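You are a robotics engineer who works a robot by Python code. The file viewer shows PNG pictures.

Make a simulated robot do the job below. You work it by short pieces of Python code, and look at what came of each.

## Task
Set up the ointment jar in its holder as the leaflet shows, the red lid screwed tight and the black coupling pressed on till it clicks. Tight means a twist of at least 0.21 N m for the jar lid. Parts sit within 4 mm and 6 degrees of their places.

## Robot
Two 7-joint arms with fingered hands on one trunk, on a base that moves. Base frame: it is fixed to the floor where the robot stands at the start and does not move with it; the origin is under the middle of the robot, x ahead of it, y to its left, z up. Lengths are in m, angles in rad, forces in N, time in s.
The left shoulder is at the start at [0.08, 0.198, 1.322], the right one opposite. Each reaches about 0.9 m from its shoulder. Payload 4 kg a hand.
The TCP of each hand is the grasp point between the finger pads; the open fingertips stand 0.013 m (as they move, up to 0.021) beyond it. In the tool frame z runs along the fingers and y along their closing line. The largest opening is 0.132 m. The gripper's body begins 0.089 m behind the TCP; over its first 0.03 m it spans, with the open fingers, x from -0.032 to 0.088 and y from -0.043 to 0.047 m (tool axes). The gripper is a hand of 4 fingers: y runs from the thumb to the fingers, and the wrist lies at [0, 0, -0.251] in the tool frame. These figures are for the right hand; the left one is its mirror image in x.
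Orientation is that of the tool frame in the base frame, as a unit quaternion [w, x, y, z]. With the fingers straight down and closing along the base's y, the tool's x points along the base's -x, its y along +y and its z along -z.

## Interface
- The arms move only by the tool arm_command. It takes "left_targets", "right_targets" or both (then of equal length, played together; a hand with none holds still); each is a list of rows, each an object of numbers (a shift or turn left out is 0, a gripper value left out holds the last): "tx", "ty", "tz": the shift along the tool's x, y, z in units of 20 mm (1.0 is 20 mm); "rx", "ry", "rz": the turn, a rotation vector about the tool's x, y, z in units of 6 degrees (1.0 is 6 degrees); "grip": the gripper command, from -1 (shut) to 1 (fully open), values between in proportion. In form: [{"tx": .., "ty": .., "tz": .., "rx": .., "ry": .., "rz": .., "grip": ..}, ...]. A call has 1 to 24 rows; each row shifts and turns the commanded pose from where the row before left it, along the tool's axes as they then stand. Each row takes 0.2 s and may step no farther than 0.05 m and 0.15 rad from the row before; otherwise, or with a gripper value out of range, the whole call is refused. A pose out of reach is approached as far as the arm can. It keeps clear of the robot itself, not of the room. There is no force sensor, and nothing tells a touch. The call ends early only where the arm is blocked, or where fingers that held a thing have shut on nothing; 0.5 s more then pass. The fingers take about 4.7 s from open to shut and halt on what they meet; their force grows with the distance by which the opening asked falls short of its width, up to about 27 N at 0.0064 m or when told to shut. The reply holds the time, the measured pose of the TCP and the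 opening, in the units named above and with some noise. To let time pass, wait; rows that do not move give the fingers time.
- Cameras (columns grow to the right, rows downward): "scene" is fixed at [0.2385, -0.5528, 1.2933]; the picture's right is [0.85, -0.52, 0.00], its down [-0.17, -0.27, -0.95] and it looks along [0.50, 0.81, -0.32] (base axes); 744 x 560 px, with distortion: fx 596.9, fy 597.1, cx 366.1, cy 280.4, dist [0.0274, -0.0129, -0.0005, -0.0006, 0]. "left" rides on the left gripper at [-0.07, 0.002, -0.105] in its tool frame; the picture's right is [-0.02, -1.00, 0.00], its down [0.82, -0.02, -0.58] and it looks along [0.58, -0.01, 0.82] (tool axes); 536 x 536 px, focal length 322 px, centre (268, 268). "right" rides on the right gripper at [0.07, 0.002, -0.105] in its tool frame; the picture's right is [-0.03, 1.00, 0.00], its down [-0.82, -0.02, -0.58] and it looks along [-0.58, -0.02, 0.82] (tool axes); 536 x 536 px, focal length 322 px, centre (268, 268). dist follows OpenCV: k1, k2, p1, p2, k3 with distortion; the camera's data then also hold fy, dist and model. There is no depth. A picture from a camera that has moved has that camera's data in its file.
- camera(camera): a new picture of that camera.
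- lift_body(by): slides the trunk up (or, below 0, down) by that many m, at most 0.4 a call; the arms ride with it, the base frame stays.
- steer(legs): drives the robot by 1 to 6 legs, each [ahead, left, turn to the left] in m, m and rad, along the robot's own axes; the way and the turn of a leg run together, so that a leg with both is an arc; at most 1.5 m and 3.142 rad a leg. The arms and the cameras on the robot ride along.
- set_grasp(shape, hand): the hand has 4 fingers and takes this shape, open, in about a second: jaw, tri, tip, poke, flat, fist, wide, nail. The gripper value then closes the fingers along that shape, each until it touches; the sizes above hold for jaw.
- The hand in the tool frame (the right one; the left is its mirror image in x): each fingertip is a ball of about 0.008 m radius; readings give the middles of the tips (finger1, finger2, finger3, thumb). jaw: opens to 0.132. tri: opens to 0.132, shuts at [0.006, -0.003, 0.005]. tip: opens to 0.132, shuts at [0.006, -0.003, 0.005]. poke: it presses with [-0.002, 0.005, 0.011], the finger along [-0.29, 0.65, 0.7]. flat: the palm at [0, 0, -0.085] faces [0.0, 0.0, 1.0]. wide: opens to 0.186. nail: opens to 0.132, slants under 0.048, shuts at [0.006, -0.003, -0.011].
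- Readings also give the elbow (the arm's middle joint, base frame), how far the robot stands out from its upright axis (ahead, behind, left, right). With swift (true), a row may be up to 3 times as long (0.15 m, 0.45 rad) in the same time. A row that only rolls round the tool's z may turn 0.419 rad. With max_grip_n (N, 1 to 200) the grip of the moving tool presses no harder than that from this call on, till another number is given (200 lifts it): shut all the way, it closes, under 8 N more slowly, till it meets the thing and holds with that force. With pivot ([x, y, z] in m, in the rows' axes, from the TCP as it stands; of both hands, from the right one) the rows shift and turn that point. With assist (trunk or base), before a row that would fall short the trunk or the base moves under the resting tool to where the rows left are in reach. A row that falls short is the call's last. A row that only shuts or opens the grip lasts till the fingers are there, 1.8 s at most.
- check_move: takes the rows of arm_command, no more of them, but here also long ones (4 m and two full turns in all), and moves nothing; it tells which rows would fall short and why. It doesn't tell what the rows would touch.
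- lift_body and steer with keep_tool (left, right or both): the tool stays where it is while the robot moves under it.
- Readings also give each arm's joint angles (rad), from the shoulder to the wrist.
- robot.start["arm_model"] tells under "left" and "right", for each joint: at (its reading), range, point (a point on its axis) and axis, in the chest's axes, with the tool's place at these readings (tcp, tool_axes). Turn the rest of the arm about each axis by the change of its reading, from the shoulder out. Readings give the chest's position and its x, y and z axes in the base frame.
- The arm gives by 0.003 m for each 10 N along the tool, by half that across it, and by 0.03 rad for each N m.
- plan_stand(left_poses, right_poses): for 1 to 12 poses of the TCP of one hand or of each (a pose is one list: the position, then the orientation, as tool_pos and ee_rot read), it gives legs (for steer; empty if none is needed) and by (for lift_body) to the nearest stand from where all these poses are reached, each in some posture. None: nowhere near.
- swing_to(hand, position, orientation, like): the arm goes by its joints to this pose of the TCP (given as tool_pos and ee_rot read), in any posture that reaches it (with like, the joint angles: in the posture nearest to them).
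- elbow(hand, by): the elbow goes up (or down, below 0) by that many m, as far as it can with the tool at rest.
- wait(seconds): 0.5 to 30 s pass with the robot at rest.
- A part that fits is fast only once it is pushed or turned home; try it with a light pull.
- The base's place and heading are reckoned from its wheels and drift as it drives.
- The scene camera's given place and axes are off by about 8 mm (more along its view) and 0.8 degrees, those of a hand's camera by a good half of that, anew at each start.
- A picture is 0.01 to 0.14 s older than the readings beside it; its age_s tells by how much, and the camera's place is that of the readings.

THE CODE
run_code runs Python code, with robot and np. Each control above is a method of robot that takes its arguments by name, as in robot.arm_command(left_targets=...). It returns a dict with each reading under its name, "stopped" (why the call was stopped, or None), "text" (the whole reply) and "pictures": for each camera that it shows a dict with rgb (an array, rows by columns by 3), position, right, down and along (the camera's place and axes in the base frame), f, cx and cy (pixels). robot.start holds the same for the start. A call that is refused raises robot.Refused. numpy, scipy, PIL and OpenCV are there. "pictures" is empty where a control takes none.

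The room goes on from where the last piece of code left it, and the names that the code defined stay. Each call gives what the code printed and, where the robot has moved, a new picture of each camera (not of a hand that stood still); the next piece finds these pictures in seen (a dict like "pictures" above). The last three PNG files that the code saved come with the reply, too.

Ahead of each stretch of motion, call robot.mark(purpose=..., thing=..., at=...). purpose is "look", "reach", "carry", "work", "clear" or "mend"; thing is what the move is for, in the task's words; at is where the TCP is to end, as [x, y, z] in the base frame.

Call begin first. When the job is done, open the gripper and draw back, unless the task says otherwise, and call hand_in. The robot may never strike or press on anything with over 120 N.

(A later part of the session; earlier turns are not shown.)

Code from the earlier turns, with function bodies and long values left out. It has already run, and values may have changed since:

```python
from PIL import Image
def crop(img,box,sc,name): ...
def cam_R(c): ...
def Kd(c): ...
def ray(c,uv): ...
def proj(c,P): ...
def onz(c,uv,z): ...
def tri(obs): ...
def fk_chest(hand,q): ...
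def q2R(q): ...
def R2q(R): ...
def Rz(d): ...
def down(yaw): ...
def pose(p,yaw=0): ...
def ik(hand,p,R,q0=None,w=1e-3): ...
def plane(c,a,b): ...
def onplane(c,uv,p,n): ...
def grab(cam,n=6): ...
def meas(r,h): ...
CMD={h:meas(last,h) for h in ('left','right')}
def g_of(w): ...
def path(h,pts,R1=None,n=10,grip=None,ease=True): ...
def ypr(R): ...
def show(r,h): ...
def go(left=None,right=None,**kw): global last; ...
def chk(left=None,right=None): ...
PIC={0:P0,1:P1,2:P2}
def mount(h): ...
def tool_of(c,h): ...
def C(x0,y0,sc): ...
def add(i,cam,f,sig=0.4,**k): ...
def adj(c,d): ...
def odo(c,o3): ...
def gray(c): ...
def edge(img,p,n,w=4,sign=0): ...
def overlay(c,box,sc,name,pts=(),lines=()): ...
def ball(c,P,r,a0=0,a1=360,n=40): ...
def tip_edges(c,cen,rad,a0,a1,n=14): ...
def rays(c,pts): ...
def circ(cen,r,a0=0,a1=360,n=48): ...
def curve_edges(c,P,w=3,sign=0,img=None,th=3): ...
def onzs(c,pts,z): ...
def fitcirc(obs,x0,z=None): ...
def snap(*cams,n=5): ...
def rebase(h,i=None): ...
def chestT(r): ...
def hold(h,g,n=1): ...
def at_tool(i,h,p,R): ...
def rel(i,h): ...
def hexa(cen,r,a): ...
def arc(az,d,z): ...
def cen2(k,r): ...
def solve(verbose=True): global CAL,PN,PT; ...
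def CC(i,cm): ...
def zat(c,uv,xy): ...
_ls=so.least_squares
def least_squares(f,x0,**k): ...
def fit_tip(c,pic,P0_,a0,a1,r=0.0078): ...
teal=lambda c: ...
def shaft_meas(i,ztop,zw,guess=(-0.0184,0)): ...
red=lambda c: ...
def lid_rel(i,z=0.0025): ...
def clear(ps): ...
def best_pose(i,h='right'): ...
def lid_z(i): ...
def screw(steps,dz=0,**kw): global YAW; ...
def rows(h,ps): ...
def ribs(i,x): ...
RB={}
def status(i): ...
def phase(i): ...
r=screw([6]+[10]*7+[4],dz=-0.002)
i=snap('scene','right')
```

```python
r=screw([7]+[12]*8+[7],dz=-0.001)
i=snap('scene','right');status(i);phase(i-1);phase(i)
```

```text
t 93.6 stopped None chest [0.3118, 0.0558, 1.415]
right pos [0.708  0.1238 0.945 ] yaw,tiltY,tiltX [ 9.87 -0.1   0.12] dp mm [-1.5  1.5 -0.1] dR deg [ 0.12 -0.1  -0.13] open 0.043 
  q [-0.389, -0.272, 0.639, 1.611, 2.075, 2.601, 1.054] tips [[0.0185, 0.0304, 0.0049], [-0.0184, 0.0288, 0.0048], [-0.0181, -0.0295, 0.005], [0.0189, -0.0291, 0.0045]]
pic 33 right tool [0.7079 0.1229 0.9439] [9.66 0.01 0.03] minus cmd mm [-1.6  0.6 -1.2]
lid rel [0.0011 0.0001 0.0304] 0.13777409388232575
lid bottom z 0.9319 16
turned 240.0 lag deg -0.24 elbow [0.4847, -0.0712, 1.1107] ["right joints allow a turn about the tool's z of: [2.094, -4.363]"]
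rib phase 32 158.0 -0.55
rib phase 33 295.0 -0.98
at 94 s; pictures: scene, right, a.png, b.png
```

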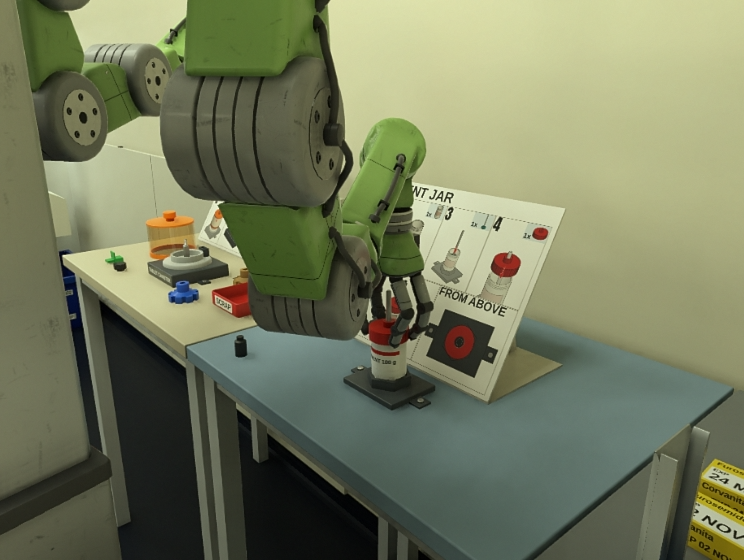

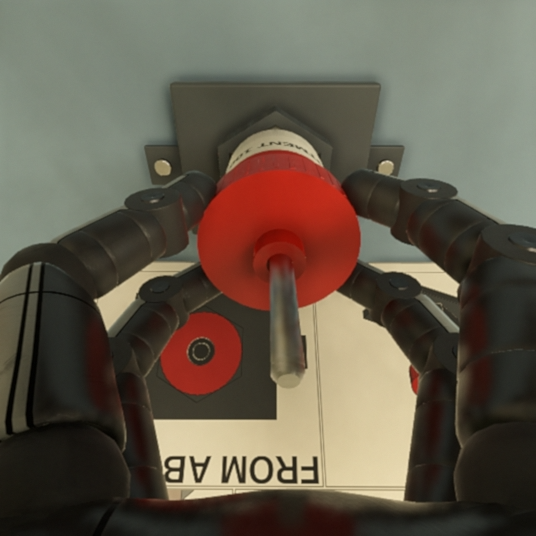

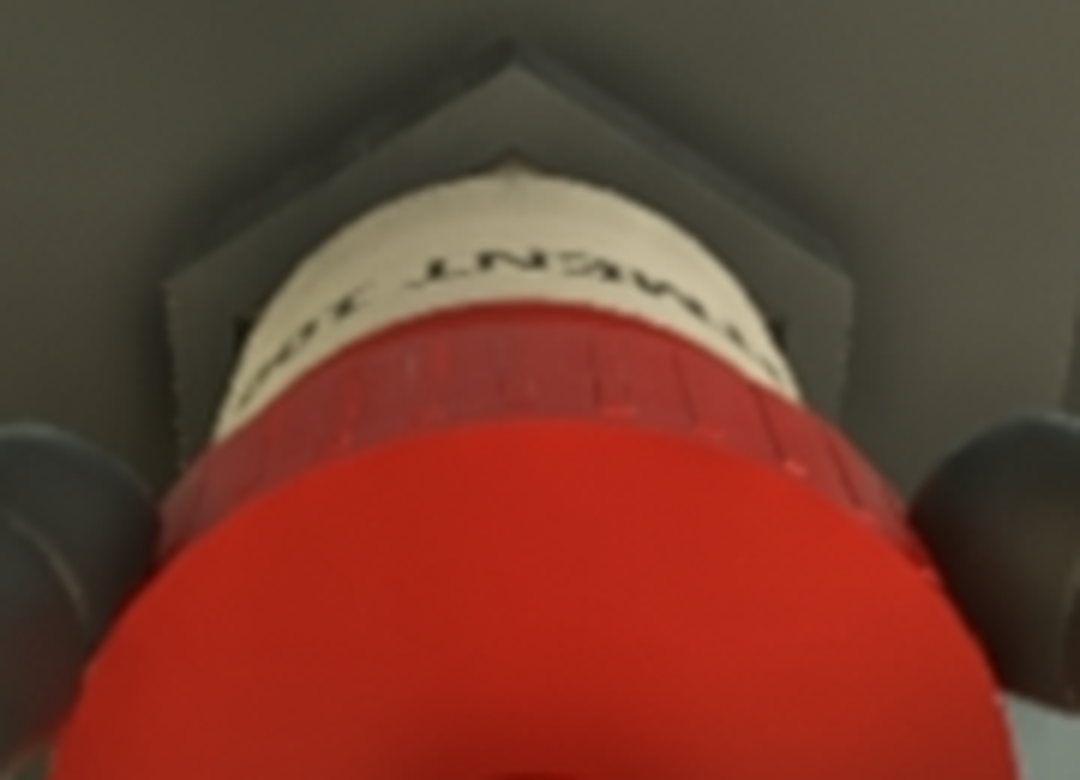

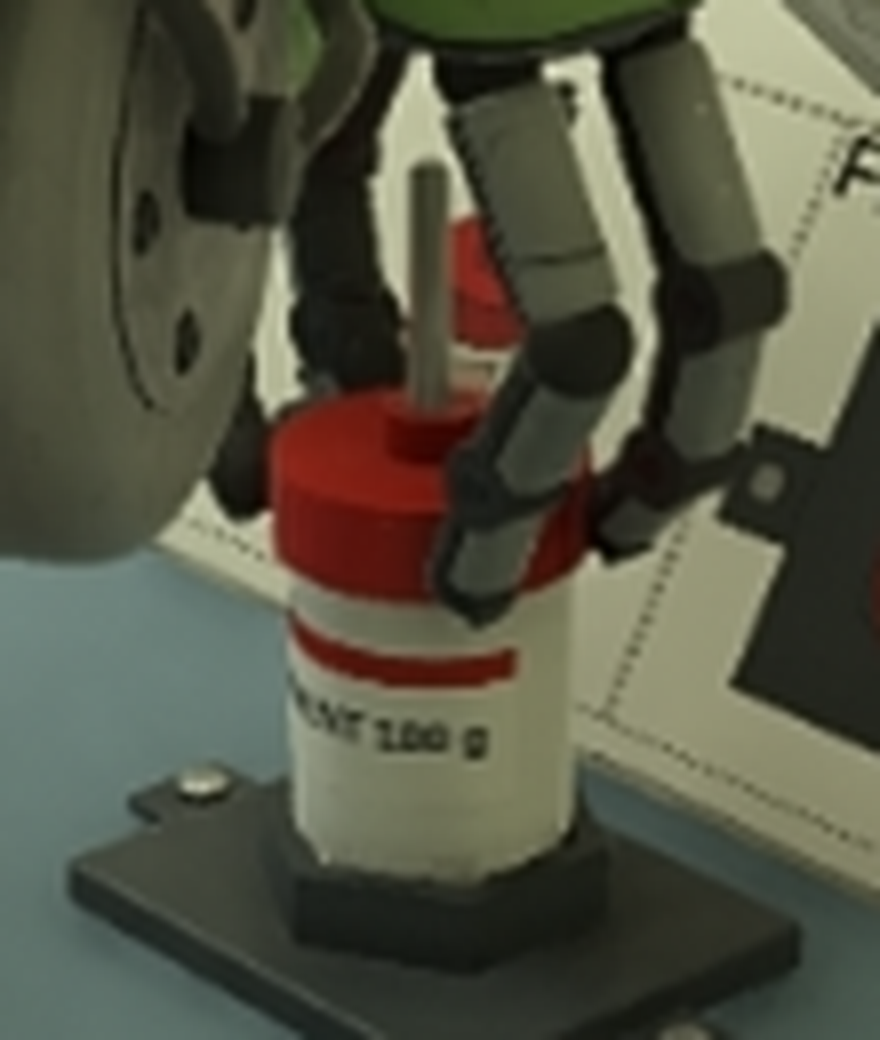

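```python
r=screw([7]+[12]*8+[7],dz=-0.0015)
i=snap('scene','right');status(i);phase(i-1);phase(i)
```

```text
t 96.2 stopped None chest [0.3116, 0.0556, 1.415]
right pos [0.7083 0.1237 0.9441] yaw,tiltY,tiltX [-100.07   -0.34    0.13] dp mm [-1.2  1.4  0.5] dR deg [ 0.13 -0.34 -0.07] open 0.0432 
  q [-0.389, -0.073, 0.258, 1.855, 1.92, 2.777, 2.819] tips [[0.0185, 0.0304, 0.0049], [-0.0184, 0.0288, 0.0048], [-0.0181, -0.0295, 0.005], [0.0189, -0.0291, 0.0045]]
pic 34 right tool [0.7074 0.1212 0.9438] [-100.27   -0.31    0.07] minus cmd mm [-2.1 -1.1  0.2]
lid rel [0.001  0.0002 0.0303] 0.1012422133026443
lid bottom z 0.9313 16
turned 350.0 lag deg -0.17 elbow [0.495, -0.0659, 1.0908] ["right joints allow a turn about the tool's z of: [0.175, -6.283]"]
rib phase 33 295.0 -0.98
rib phase 34 316.0 1.26
at 96 s; pictures: scene, right, a.png, b.png
```

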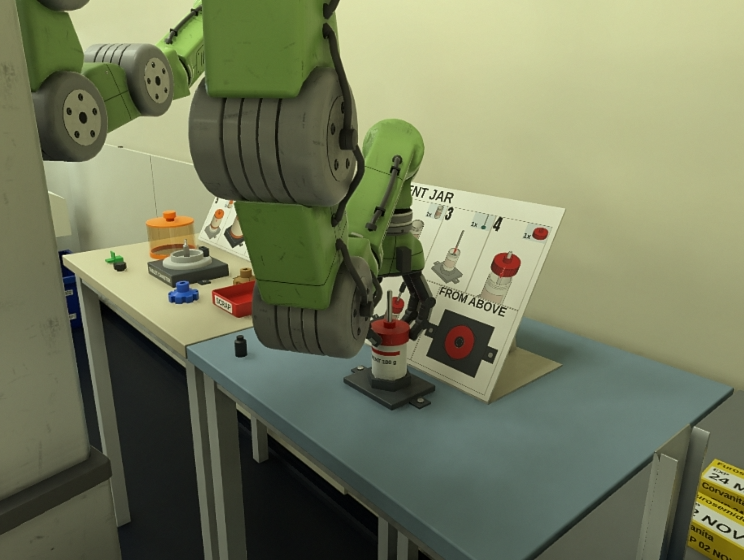

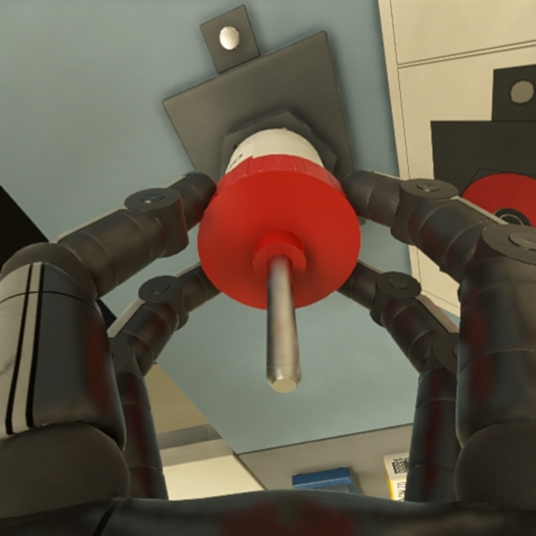

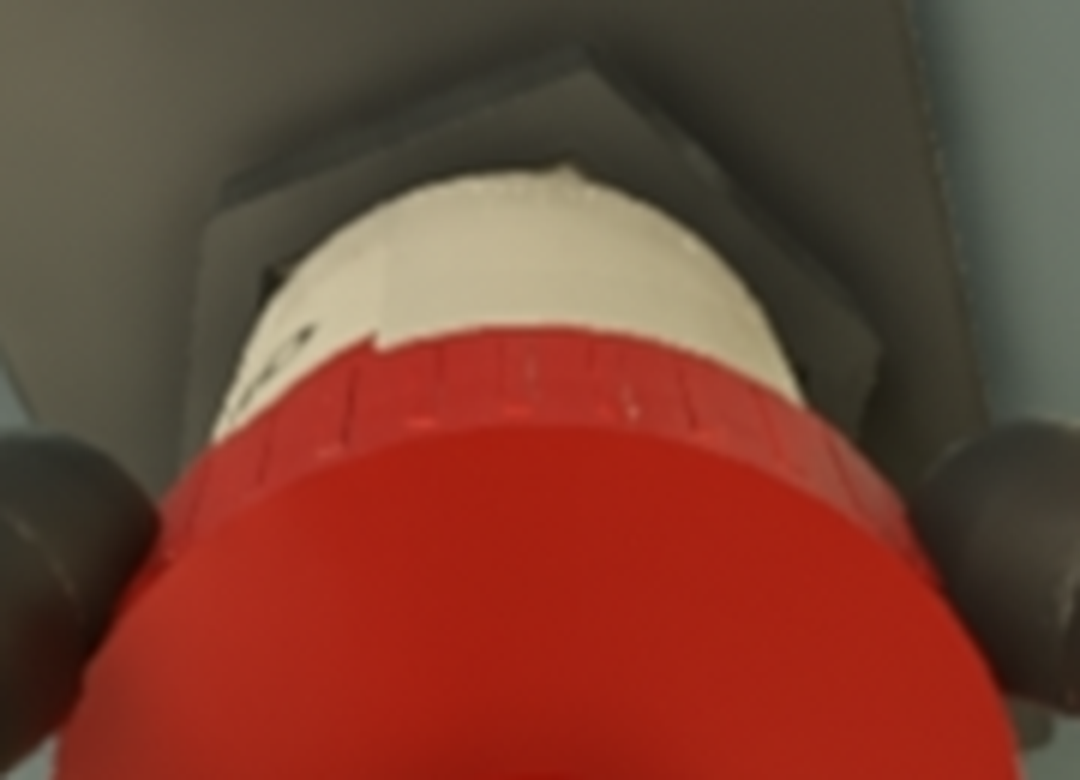

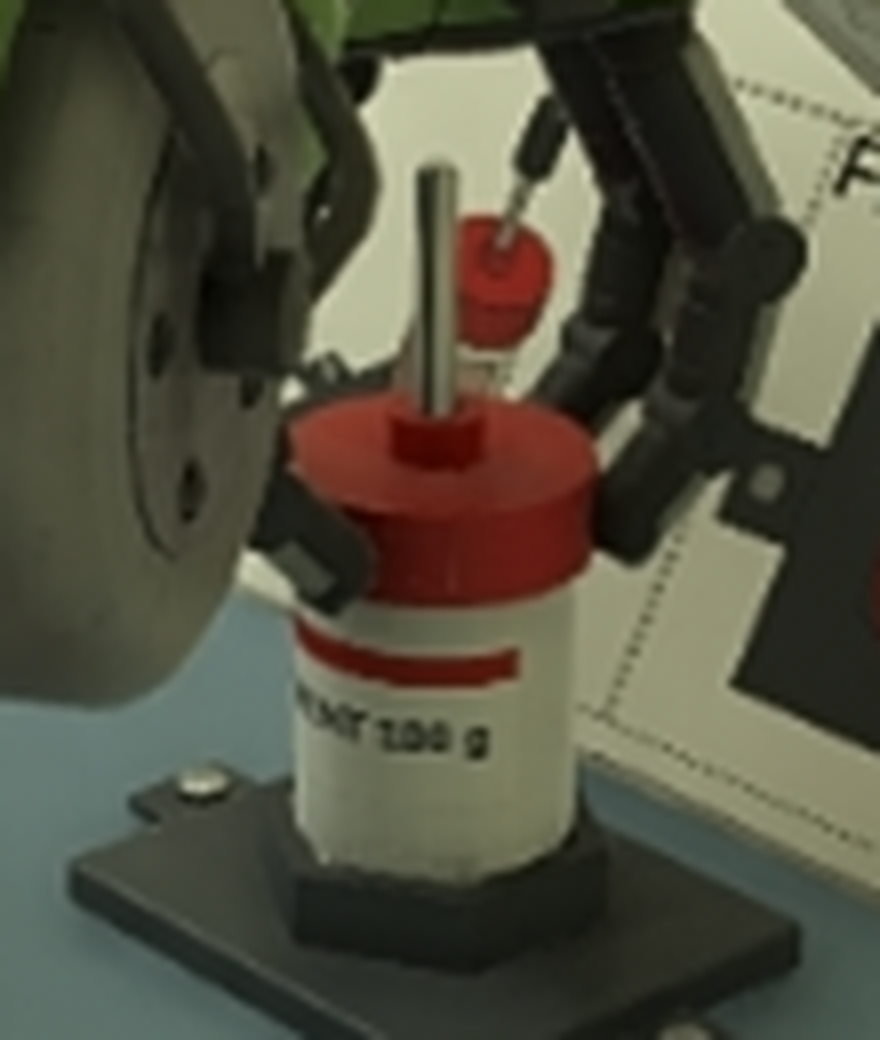

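```python
r=go(right=hold('right',g_of(0.066)))
r=screw([-8,-16]+[-22]*13+[-18,-12],dz=0.002)
assert not r['stopped']
r=go(right=hold('right',-1),max_grip_n=14)
i=snap('scene','right');status(i);phase(i)
Image.open('a.png').save('c.png')
r=screw([7]+[12]*8+[7],dz=-0.002)
i=snap('scene','right');status(i);phase(i)
```

```text
t 97.5 stopped None chest [0.3119, 0.0561, 1.4149]
right pos [0.7083 0.1241 0.9436] yaw,tiltY,tiltX [-99.82  -0.32  -0.03] dp mm [-1.2  1.8 -0. ] dR deg [-0.03 -0.32  0.18] open 0.065 
  q [-0.389, -0.073, 0.257, 1.857, 1.923, 2.773, 2.822] tips [[0.0182, 0.0406, 0.005], [-0.0183, 0.0409, 0.0053], [-0.0183, -0.0417, 0.0051], [0.019, -0.0399, 0.0048]]
t 101.4 stopped None chest [0.3098, 0.0585, 1.4195]
right pos [0.7074 0.1226 0.945 ] yaw,tiltY,tiltX [-119.84   -0.02   -0.26] dp mm [-2.1  0.3 -0.6] dR deg [-0.26 -0.02  0.16] open 0.0651 
  q [-0.391, -0.599, 1.264, 1.107, 2.351, 2.215, -2.686] tips [[0.0182, 0.0406, 0.005], [-0.0183, 0.0409, 0.0053], [-0.0183, -0.0417, 0.0051], [0.0183, -0.0412, 0.0053]]
t 102.9 stopped None chest [0.3103, 0.0586, 1.4194]
right pos [0.7077 0.1226 0.945 ] yaw,tiltY,tiltX [-120.     -0.11   -0.2 ] dp mm [-1.8  0.3 -0.6] dR deg [-0.2  -0.11  0.  ] open 0.0437 
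  q [-0.389, -0.599, 1.264, 1.108, 2.351, 2.215, -2.683] tips [[0.018, 0.0289, 0.0047], [-0.0178, 0.0282, 0.0048], [-0.0178, -0.029, 0.0044], [0.0196, -0.029, 0.0052]]
pic 35 right tool [0.7072 0.1216 0.9451] [-120.18   -0.17   -0.31] minus cmd mm [-2.3 -0.7 -0.5]
lid rel [ 0.0005 -0.0001  0.0301] 0.12994841206639615
lid bottom z 0.9313 21
turned 10.0 lag deg -0.09 elbow [0.4776, -0.0796, 1.1688] ["right joints allow a turn about the tool's z of: [6.109, -0.349]"]
rib phase 35 475.0 0.73
t 105.4 stopped None chest [0.3099, 0.0591, 1.4202]
right pos [0.7074 0.1269 0.9441] yaw,tiltY,tiltX [132.35  -0.05   0.1 ] dp mm [-2.1  4.6  0.5] dR deg [ 0.1  -0.05  2.35] open 0.0445 
  q [-0.391, -0.45, 0.965, 1.354, 2.251, 2.375, -0.904] tips [[0.0182, 0.0314, 0.0053], [-0.0189, 0.0264, 0.0043], [-0.0181, -0.0252, 0.0035], [0.0177, -0.0316, 0.0045]]
pic 36 right tool [0.7058 0.1261 0.9431] [132.21   0.06   0.  ] minus cmd mm [-3.7  3.8 -0.5]
Traceback (most recent call last):
  File "code54", line 9, in <module>
    i=snap('scene','right');status(i);phase(i)
                            ~~~~~~^^^
  File "code48", line 10, in status
    c,e,x=lid_rel(i);lid_z(i);RB[i]=ribs(i,x)
          ~~~~~~~^^^
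  File "code40", line 11, in lid_rel
    e=np.vstack([e,curve_edges(c,circ([x[0],x[1],z],0.0295,150,210,12),3,-1,c['rgb'][...,0].astype(float),th=1)])
ValueError: all the input array dimensions except for the concatenation axis must match exactly, but along dimension 1, the array at index 0 has size 2 and the array at index 1 has size 0
at 105 s; pictures: scene, right, a.png, b.png, c.png
```

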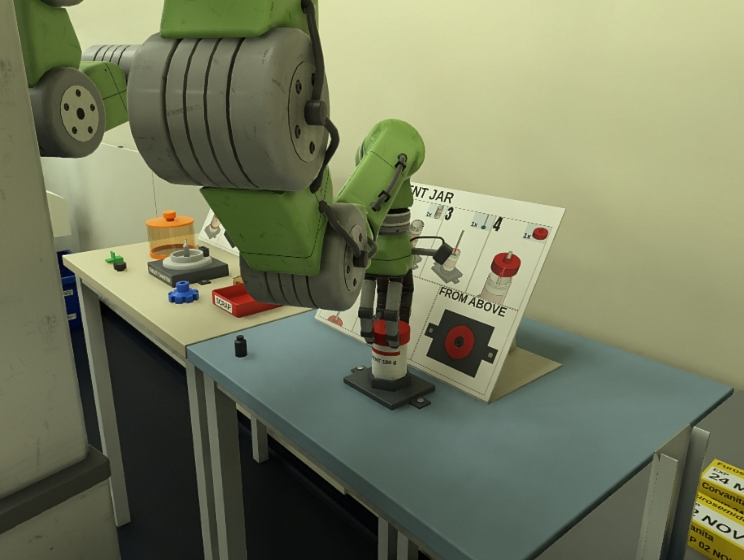

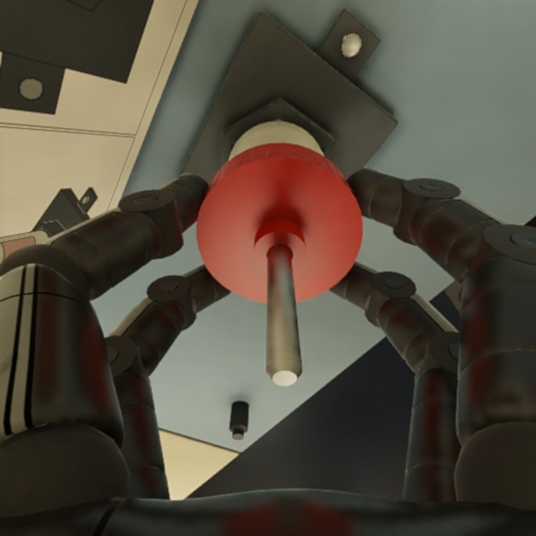

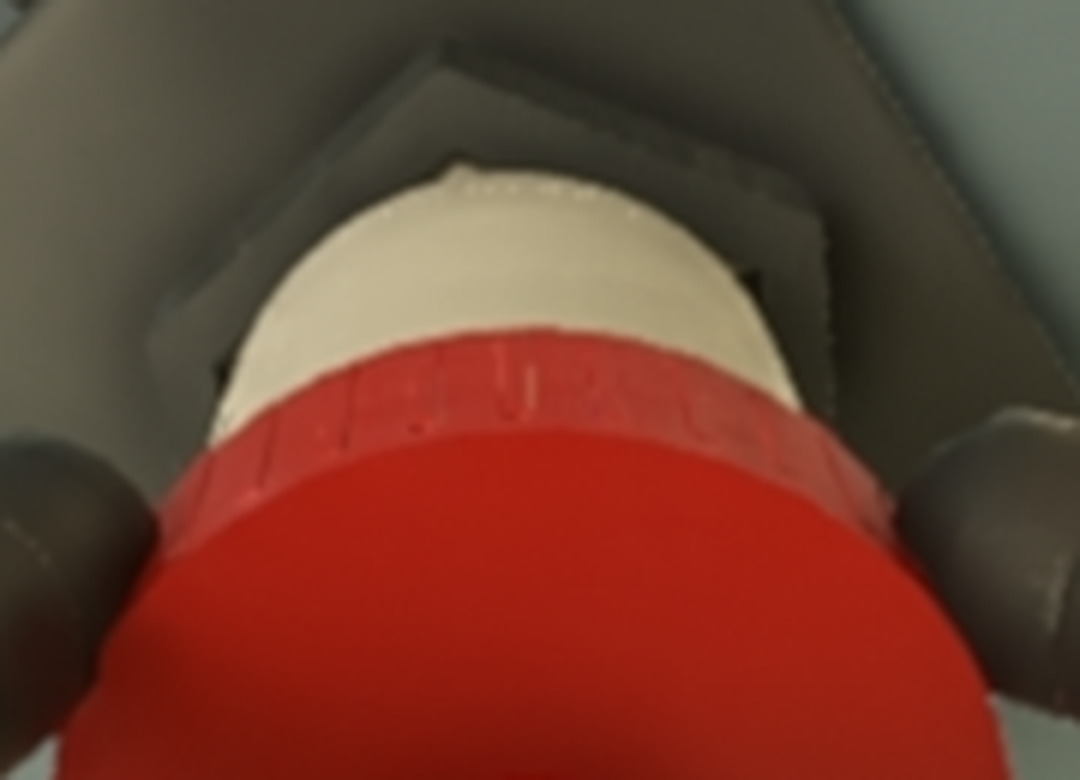

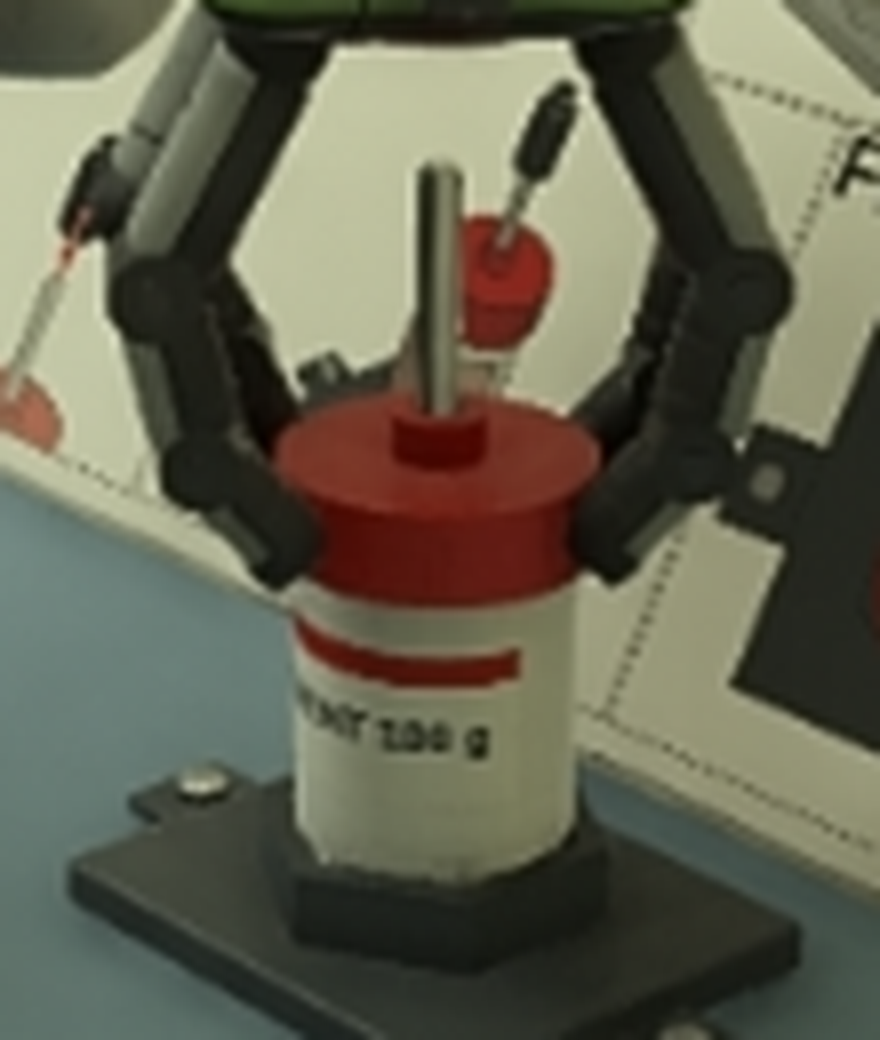

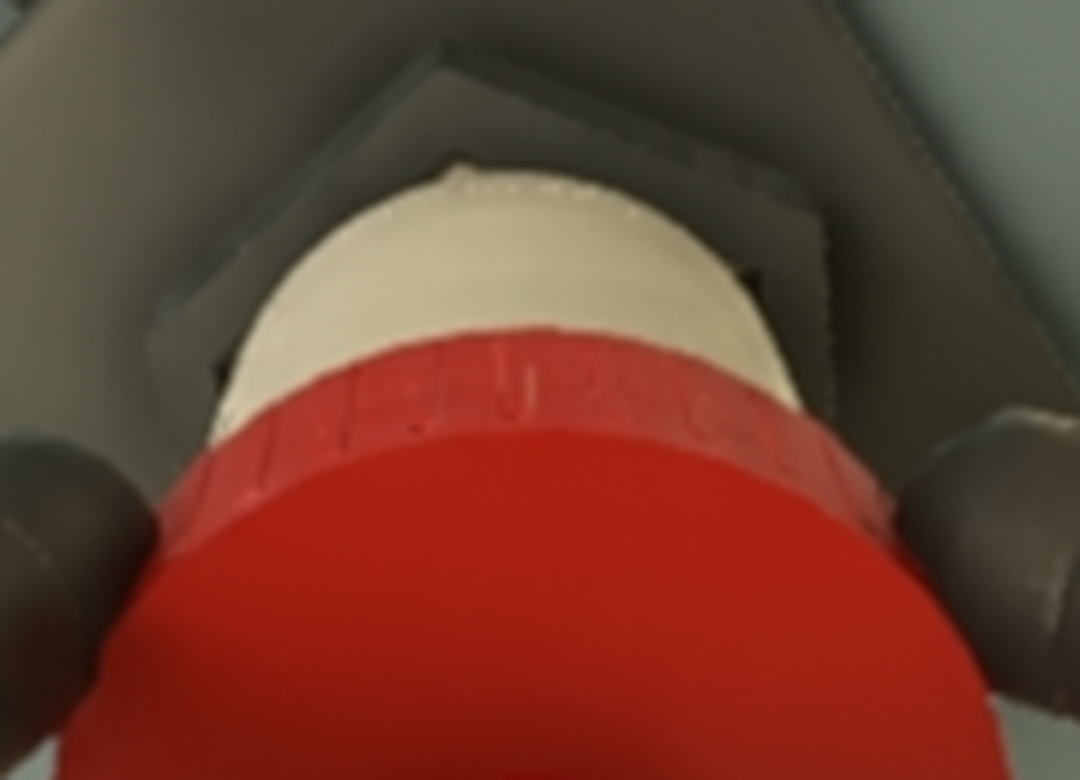

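```python
lid_z(36)
crop(PIC[36]['scene']['rgb'],(335,270,445,400),8,'c.png')
robot.mark(purpose="clear",thing="red lid",at=[0.709,0.123,1.035])
r=go(right=hold('right',g_of(0.07)))
i=snap('scene','right');status(i)
```

```text
lid bottom z 0.9308 14
t 106.7 stopped None chest [0.3095, 0.057, 1.4198]
right pos [0.7082 0.1236 0.9436] yaw,tiltY,tiltX [129.95   0.    -0.  ] dp mm [-1.3  1.3 -0. ] dR deg [ 0.    0.   -0.05] open 0.0694 
  q [-0.389, -0.447, 0.96, 1.358, 2.246, 2.377, -0.871] tips [[0.0182, 0.0428, 0.0049], [-0.0187, 0.0434, 0.0046], [-0.0178, -0.043, 0.0051], [0.0176, -0.0417, 0.0047]]
pic 37 right tool [0.7071 0.1247 0.9431] [129.89  -0.02  -0.06] minus cmd mm [-2.4  2.4 -0.5]
lid rel [0.0013 0.0004 0.0303] 0.05505316060099193
lid bottom z 0.9306 15
turned 120.0 lag deg -0.08 elbow [0.479, -0.078, 1.14] ["right joints allow a turn about the tool's z of: [4.189, -2.269]"]
at 107 s; pictures: scene, right, c.png, a.png, b.png
```

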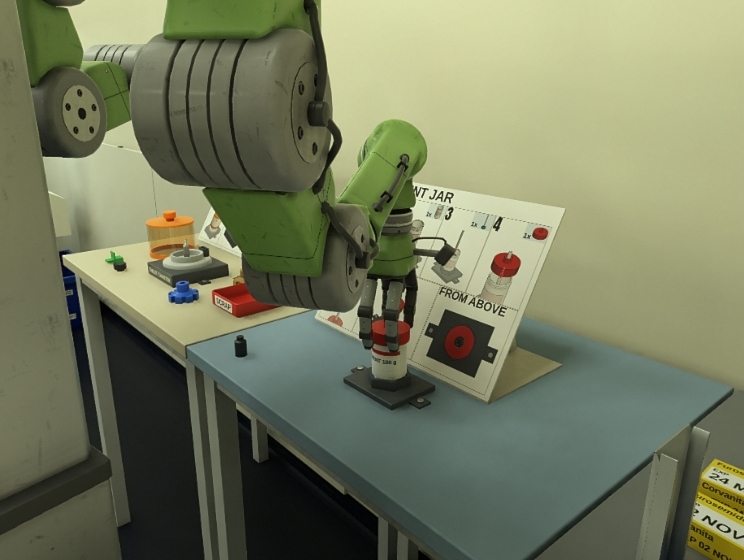

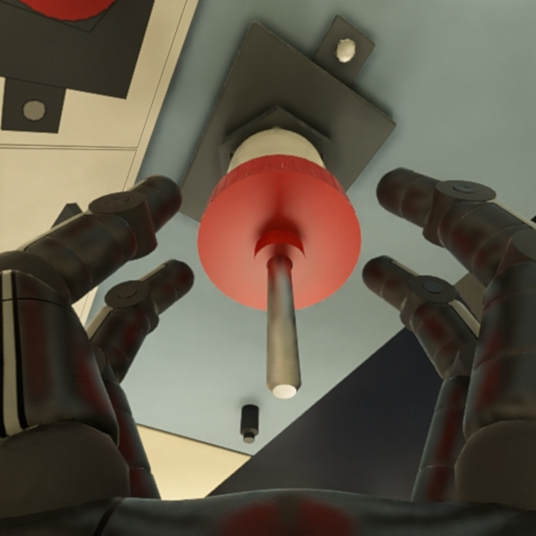

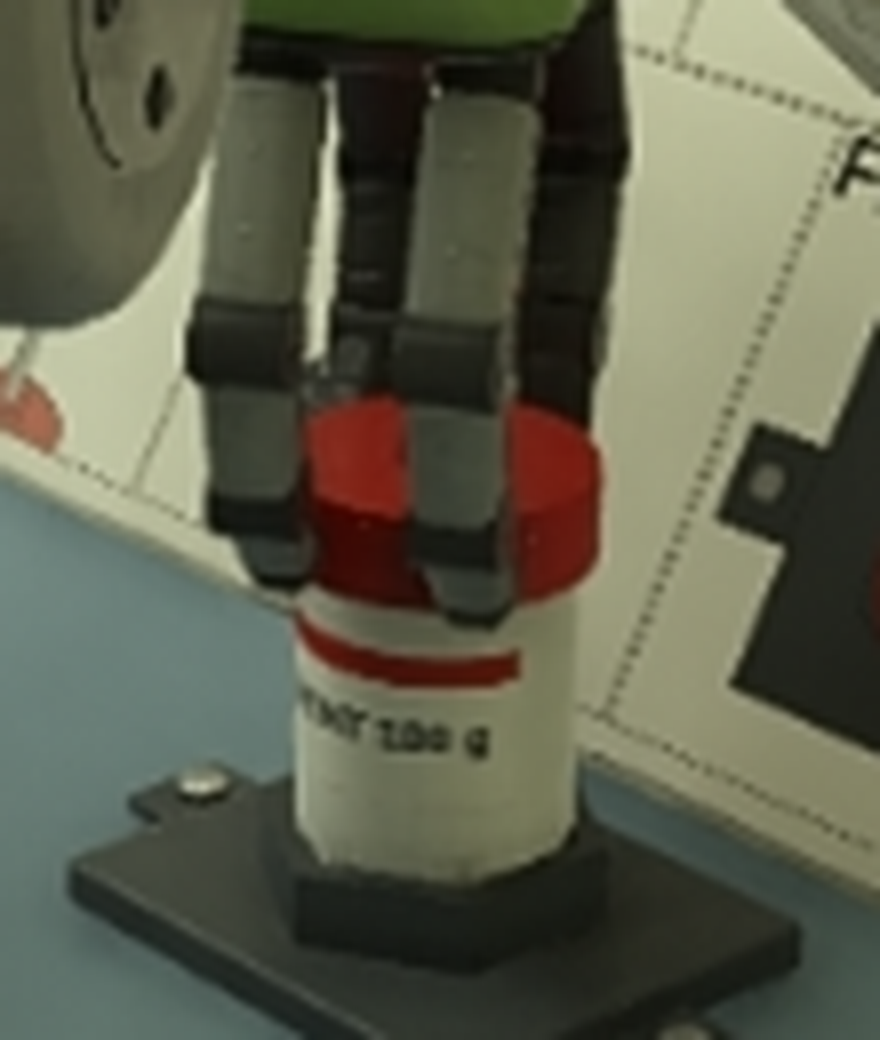

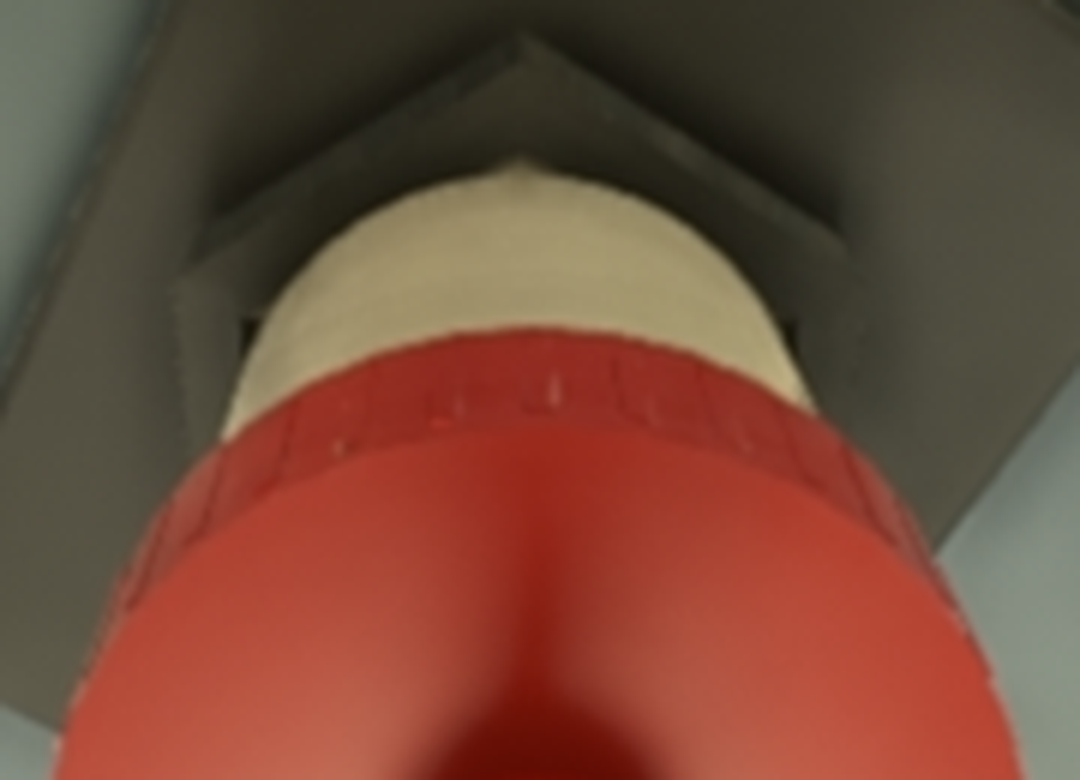

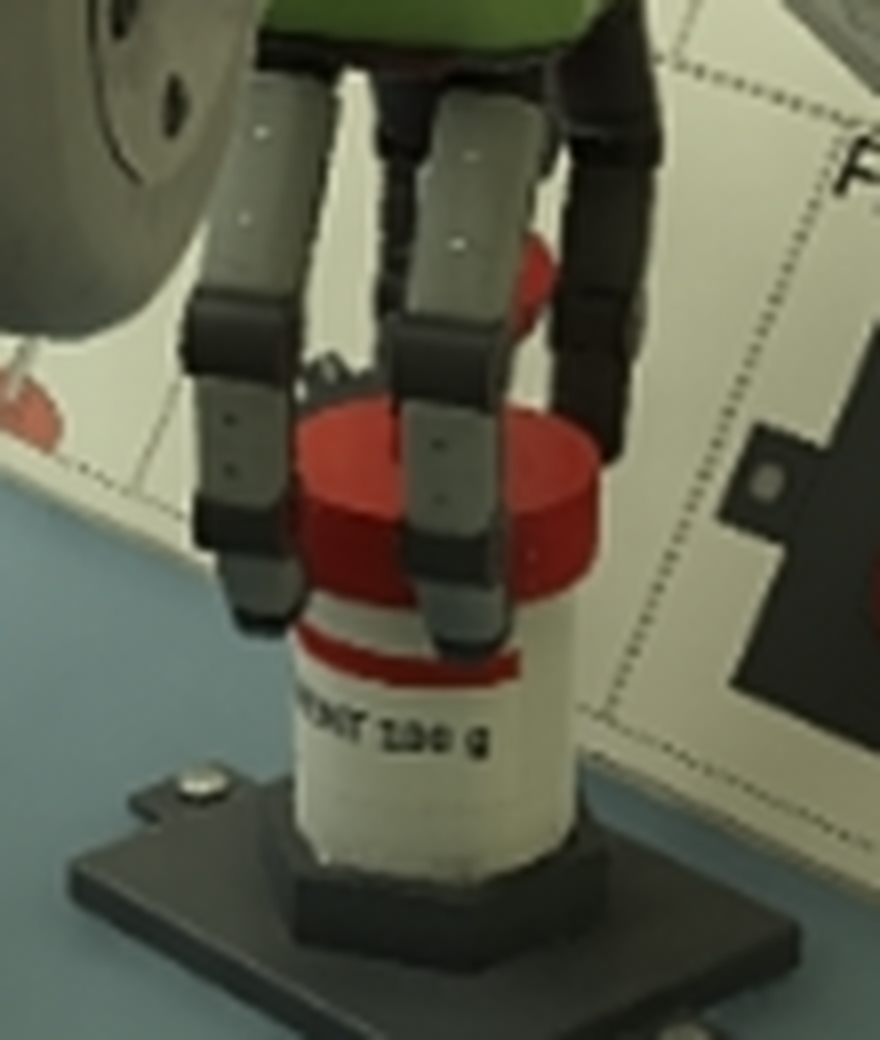

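```python
CP=np.array([0.5603,0.3477]);YC=130
T=np.r_[CP-(Rz(YC)@[-0.018,0,0])[:2],0.905]
p=CMD['right'][0]
ps=path('right',[p+[0,0,0.07],p+[-0.008,0.018,0.094],(0.655,0.215,1.025),(0.58,0.32,0.965),T+[0.002,-0.003,0.018],T],down(YC),n=22)
ps=[(q,R,g_of(np.interp(k,[8,18],[0.07,0.036]))) for k,(q,R,_) in enumerate(ps)]
print(np.array([q for q,_,_ in ps[:11]]))
t=chk(right=ps);assert t.startswith('every')
robot.mark(purpose="reach",thing="black coupling",at=[T[0],T[1],0.87])
r=go(right=ps);i=snap('scene','right')
c=rel(i,'right')
overlay(c,(180,80,380,300),5,'a.png',lines=[proj(c,circ([-0.018,0,0.8842-0.904],0.005)),proj(c,circ([-0.018,0,0.8505-0.904],0.009))])
crop(PIC[i]['scene']['rgb'],(200,240,450,420),5,'b.png')
```

```text
[[0.7095 0.1223 0.9529]
 [0.7095 0.1223 0.9652]
 [0.7095 0.1223 0.9797]
 [0.7095 0.1223 0.9956]
 [0.7095 0.1223 1.0122]
 [0.7057 0.1311 1.0318]
 [0.698  0.1471 1.0374]
 [0.687  0.1659 1.0353]
 [0.6733 0.1873 1.0314]
 [0.6591 0.2089 1.0265]
 [0.6458 0.2287 1.0208]]
every row is in reach
right fingertips at the last pose, as now bent (base frame): [[0.526, 0.321, 0.899], [0.503, 0.348, 0.899], [0.569, 0.404, 0.9], [0.591, 0.375, 0.9]]
t 111.5 stopped None chest [0.3101, 0.0594, 1.4199]
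right pos [0.5488 0.3624 0.9051] yaw,tiltY,tiltX [130.05   0.05  -0.1 ] dp mm [0.1 0.9 0.1] dR deg [-0.1   0.05  0.05] open 0.0356 
  q [-1.033, 0.22, 0.436, 1.073, 2.396, 2.142, -0.075] tips [[0.0178, 0.0263, 0.0049], [-0.0175, 0.0261, 0.0058], [-0.0182, -0.0261, 0.0049], [0.0188, -0.0262, 0.0046]]
pic 38 right tool [0.5457 0.3631 0.905 ] [129.95  -0.02  -0.08] minus cmd mm [-3.   1.6  0. ]
at 112 s; pictures: scene, right, a.png, b.png
```

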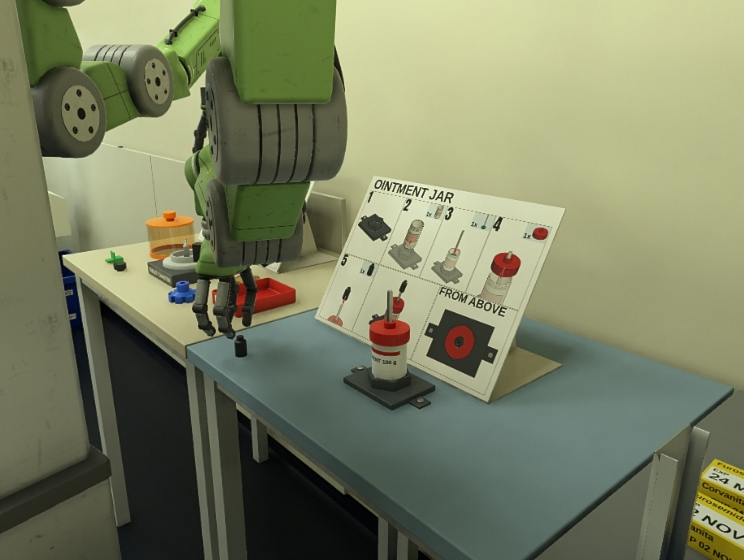

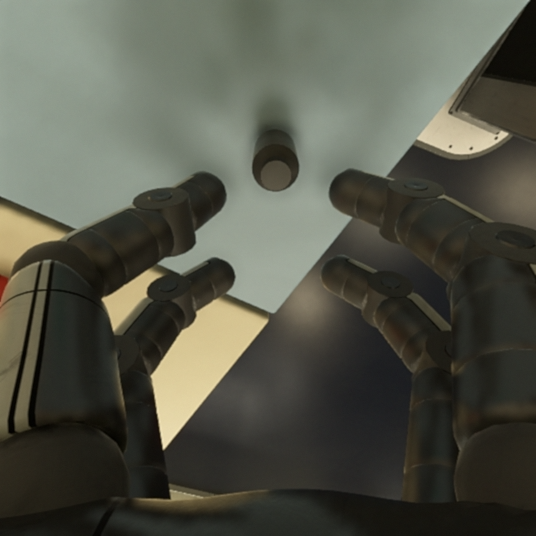

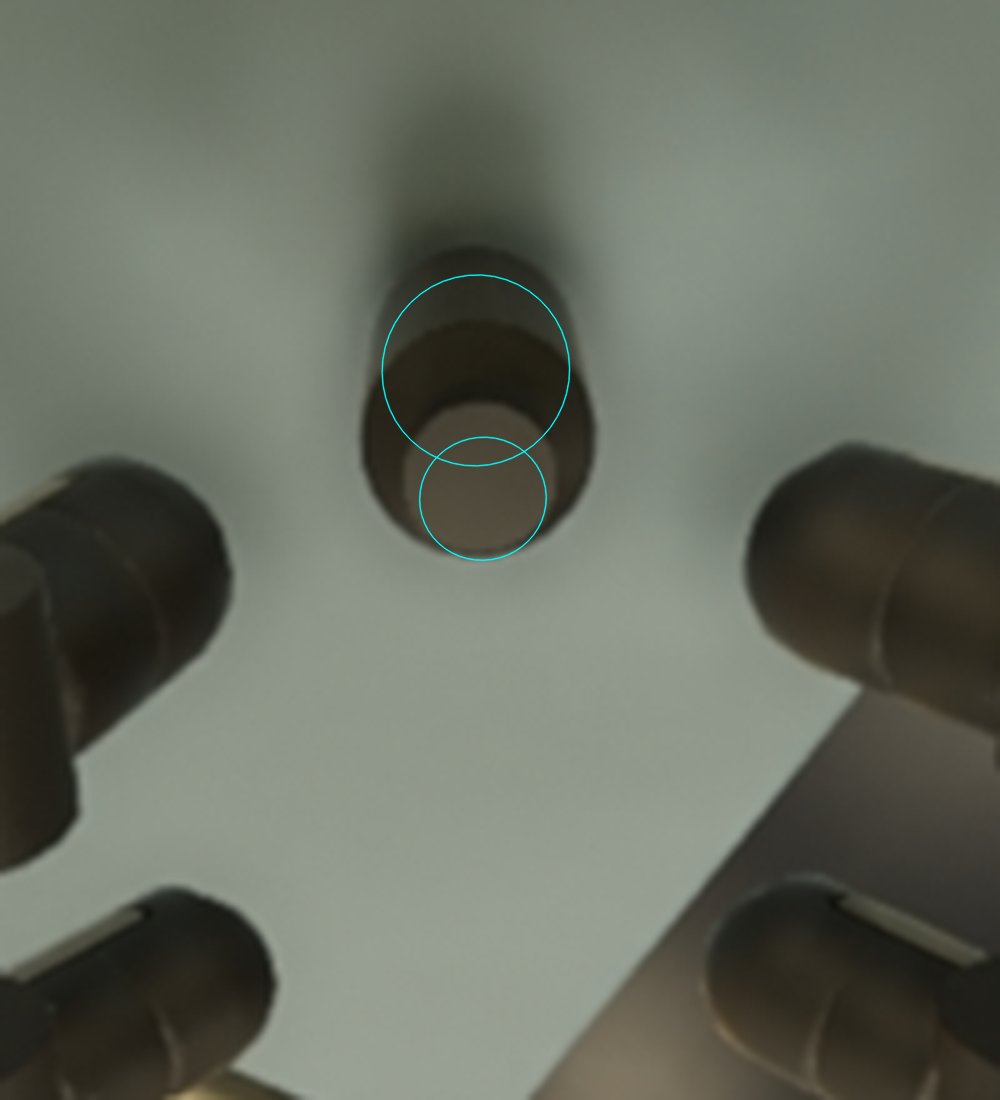

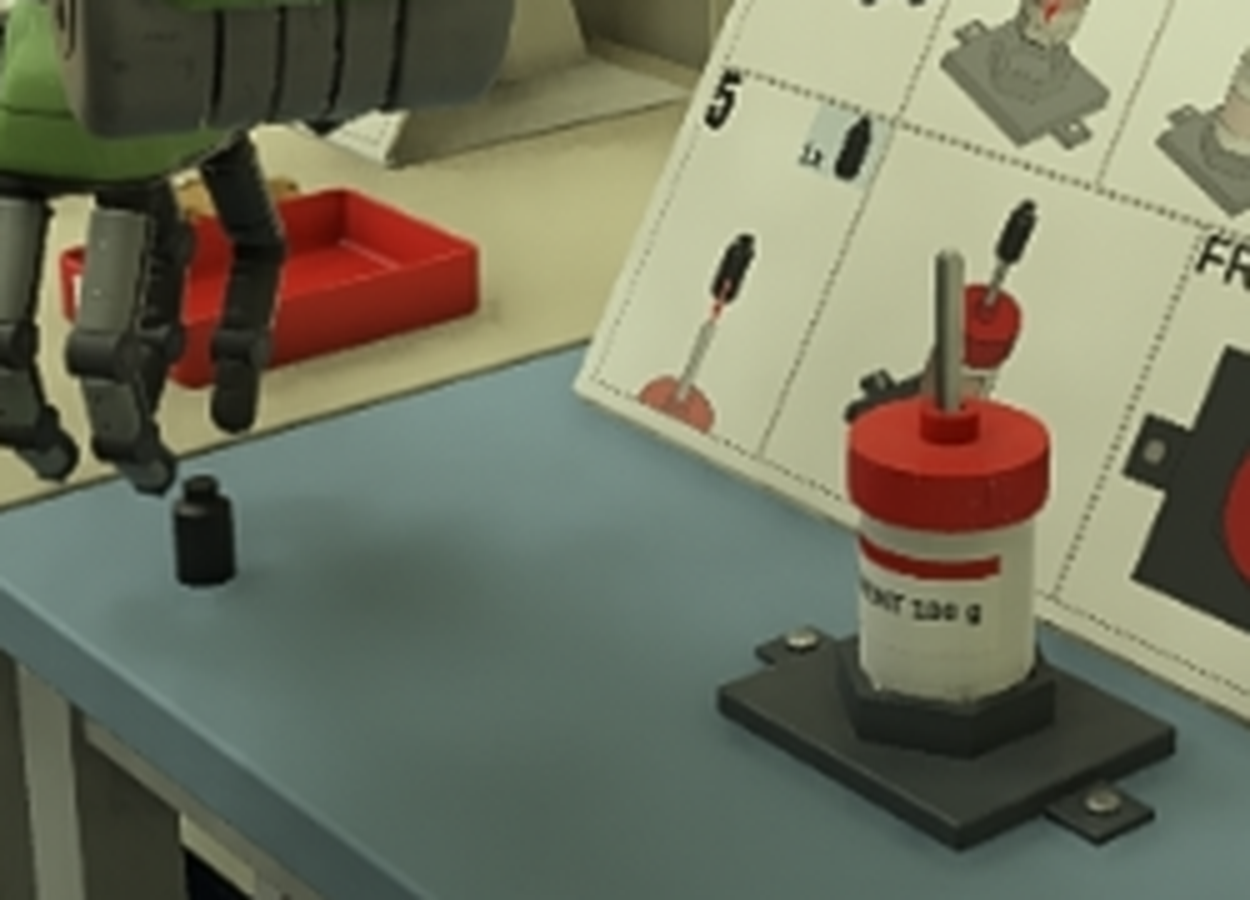

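```python
def knob(i,z,g=(-0.019,0)):
    c=rel(i,'right');x=np.r_[g,z,0.006]
    for w in (4,2):
        e=curve_edges(c,circ([x[0],x[1],z],x[3],60,300,30),w,-1,th=1.5);x,m=fitcirc([(c,e)],x,z)
    print('knob rel',x[[0,1,3]],m,len(e));return c,e,x
c,e,x=knob(38,0.8842-0.905)
zb=0.8505-0.905
eb=curve_edges(c,circ([x[0],x[1],zb],0.0096,110,250,20),3,1,th=1);xb=_ls(lambda u:(np.linalg.norm(onzs(c,eb,zb)[:,:2]-u,axis=1)-0.0097)*1e3,x[:2],x_scale=1e-3).x;print('base',xb)
es=curve_edges(c,circ([x[0],x[1],0.876-0.905],0.0097,-95,95,24),3,1);print('shoulder',_ls(lambda u:(np.linalg.norm(onzs(c,es,u[0])[:,:2]-x[:2],axis=1)-u[1])*1e3,[-0.029,0.0097],x_scale=1e-3).x+[0.905,0])
d=(x[:2]+xb)/2-[-0.0182,0.0]
assert np.linalg.norm(d)<0.004
T=np.r_[(CMD['right'][0]+Rz(YC)@np.r_[d,0])[:2],0.8685]
ps=path('right',[T],down(YC),n=7,grip=g_of(0.029))
r=go(right=ps);i=snap('scene','right')
c,e,x=knob(i,0.8842-best_pose(i)[0][2],(-0.018,0));E=list(e)
for P,a0,a1 in [((-0.018,0.0225,-0.005),125,265),((-0.018,-0.0225,-0.005),-85,45)]:
    P,e=fit_tip(c,c,P,a0,a1);print('tip',P);E+=list(e)
overlay(c,(180,100,380,300),5,'a.png',pts=E)
```

```text
knob rel [-0.0192 -0.0002  0.006 ] 0.037203031721781424 30
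base [-0.0196 -0.0001]
shoulder [0.8763 0.0097]
t 113.2 stopped None chest [0.3101, 0.0594, 1.4198]
right pos [0.5488 0.3602 0.8677] yaw,tiltY,tiltX [130.05   0.    -0.  ] dp mm [-0.8 -0.5 -0.8] dR deg [0.   0.   0.05] open 0.0297 
  q [-1.03, 0.257, 0.344, 1.028, 2.482, 1.988, 0.009] tips [[0.0185, 0.0219, 0.0051], [-0.018, 0.0226, 0.0053], [-0.0189, -0.0223, 0.0054], [0.0184, -0.0219, 0.0059]]
pic 39 right tool [0.5474 0.3621 0.8662] [129.78  -0.13  -0.15] minus cmd mm [-2.2  1.4 -2.3]
knob rel [-0.0185 -0.0002  0.0059] 0.03259826797469192 25
tip [-0.0182  0.0225 -0.005 ]
tip [-0.0185 -0.0225 -0.005 ]
at 113 s; pictures: scene, right, a.png
```

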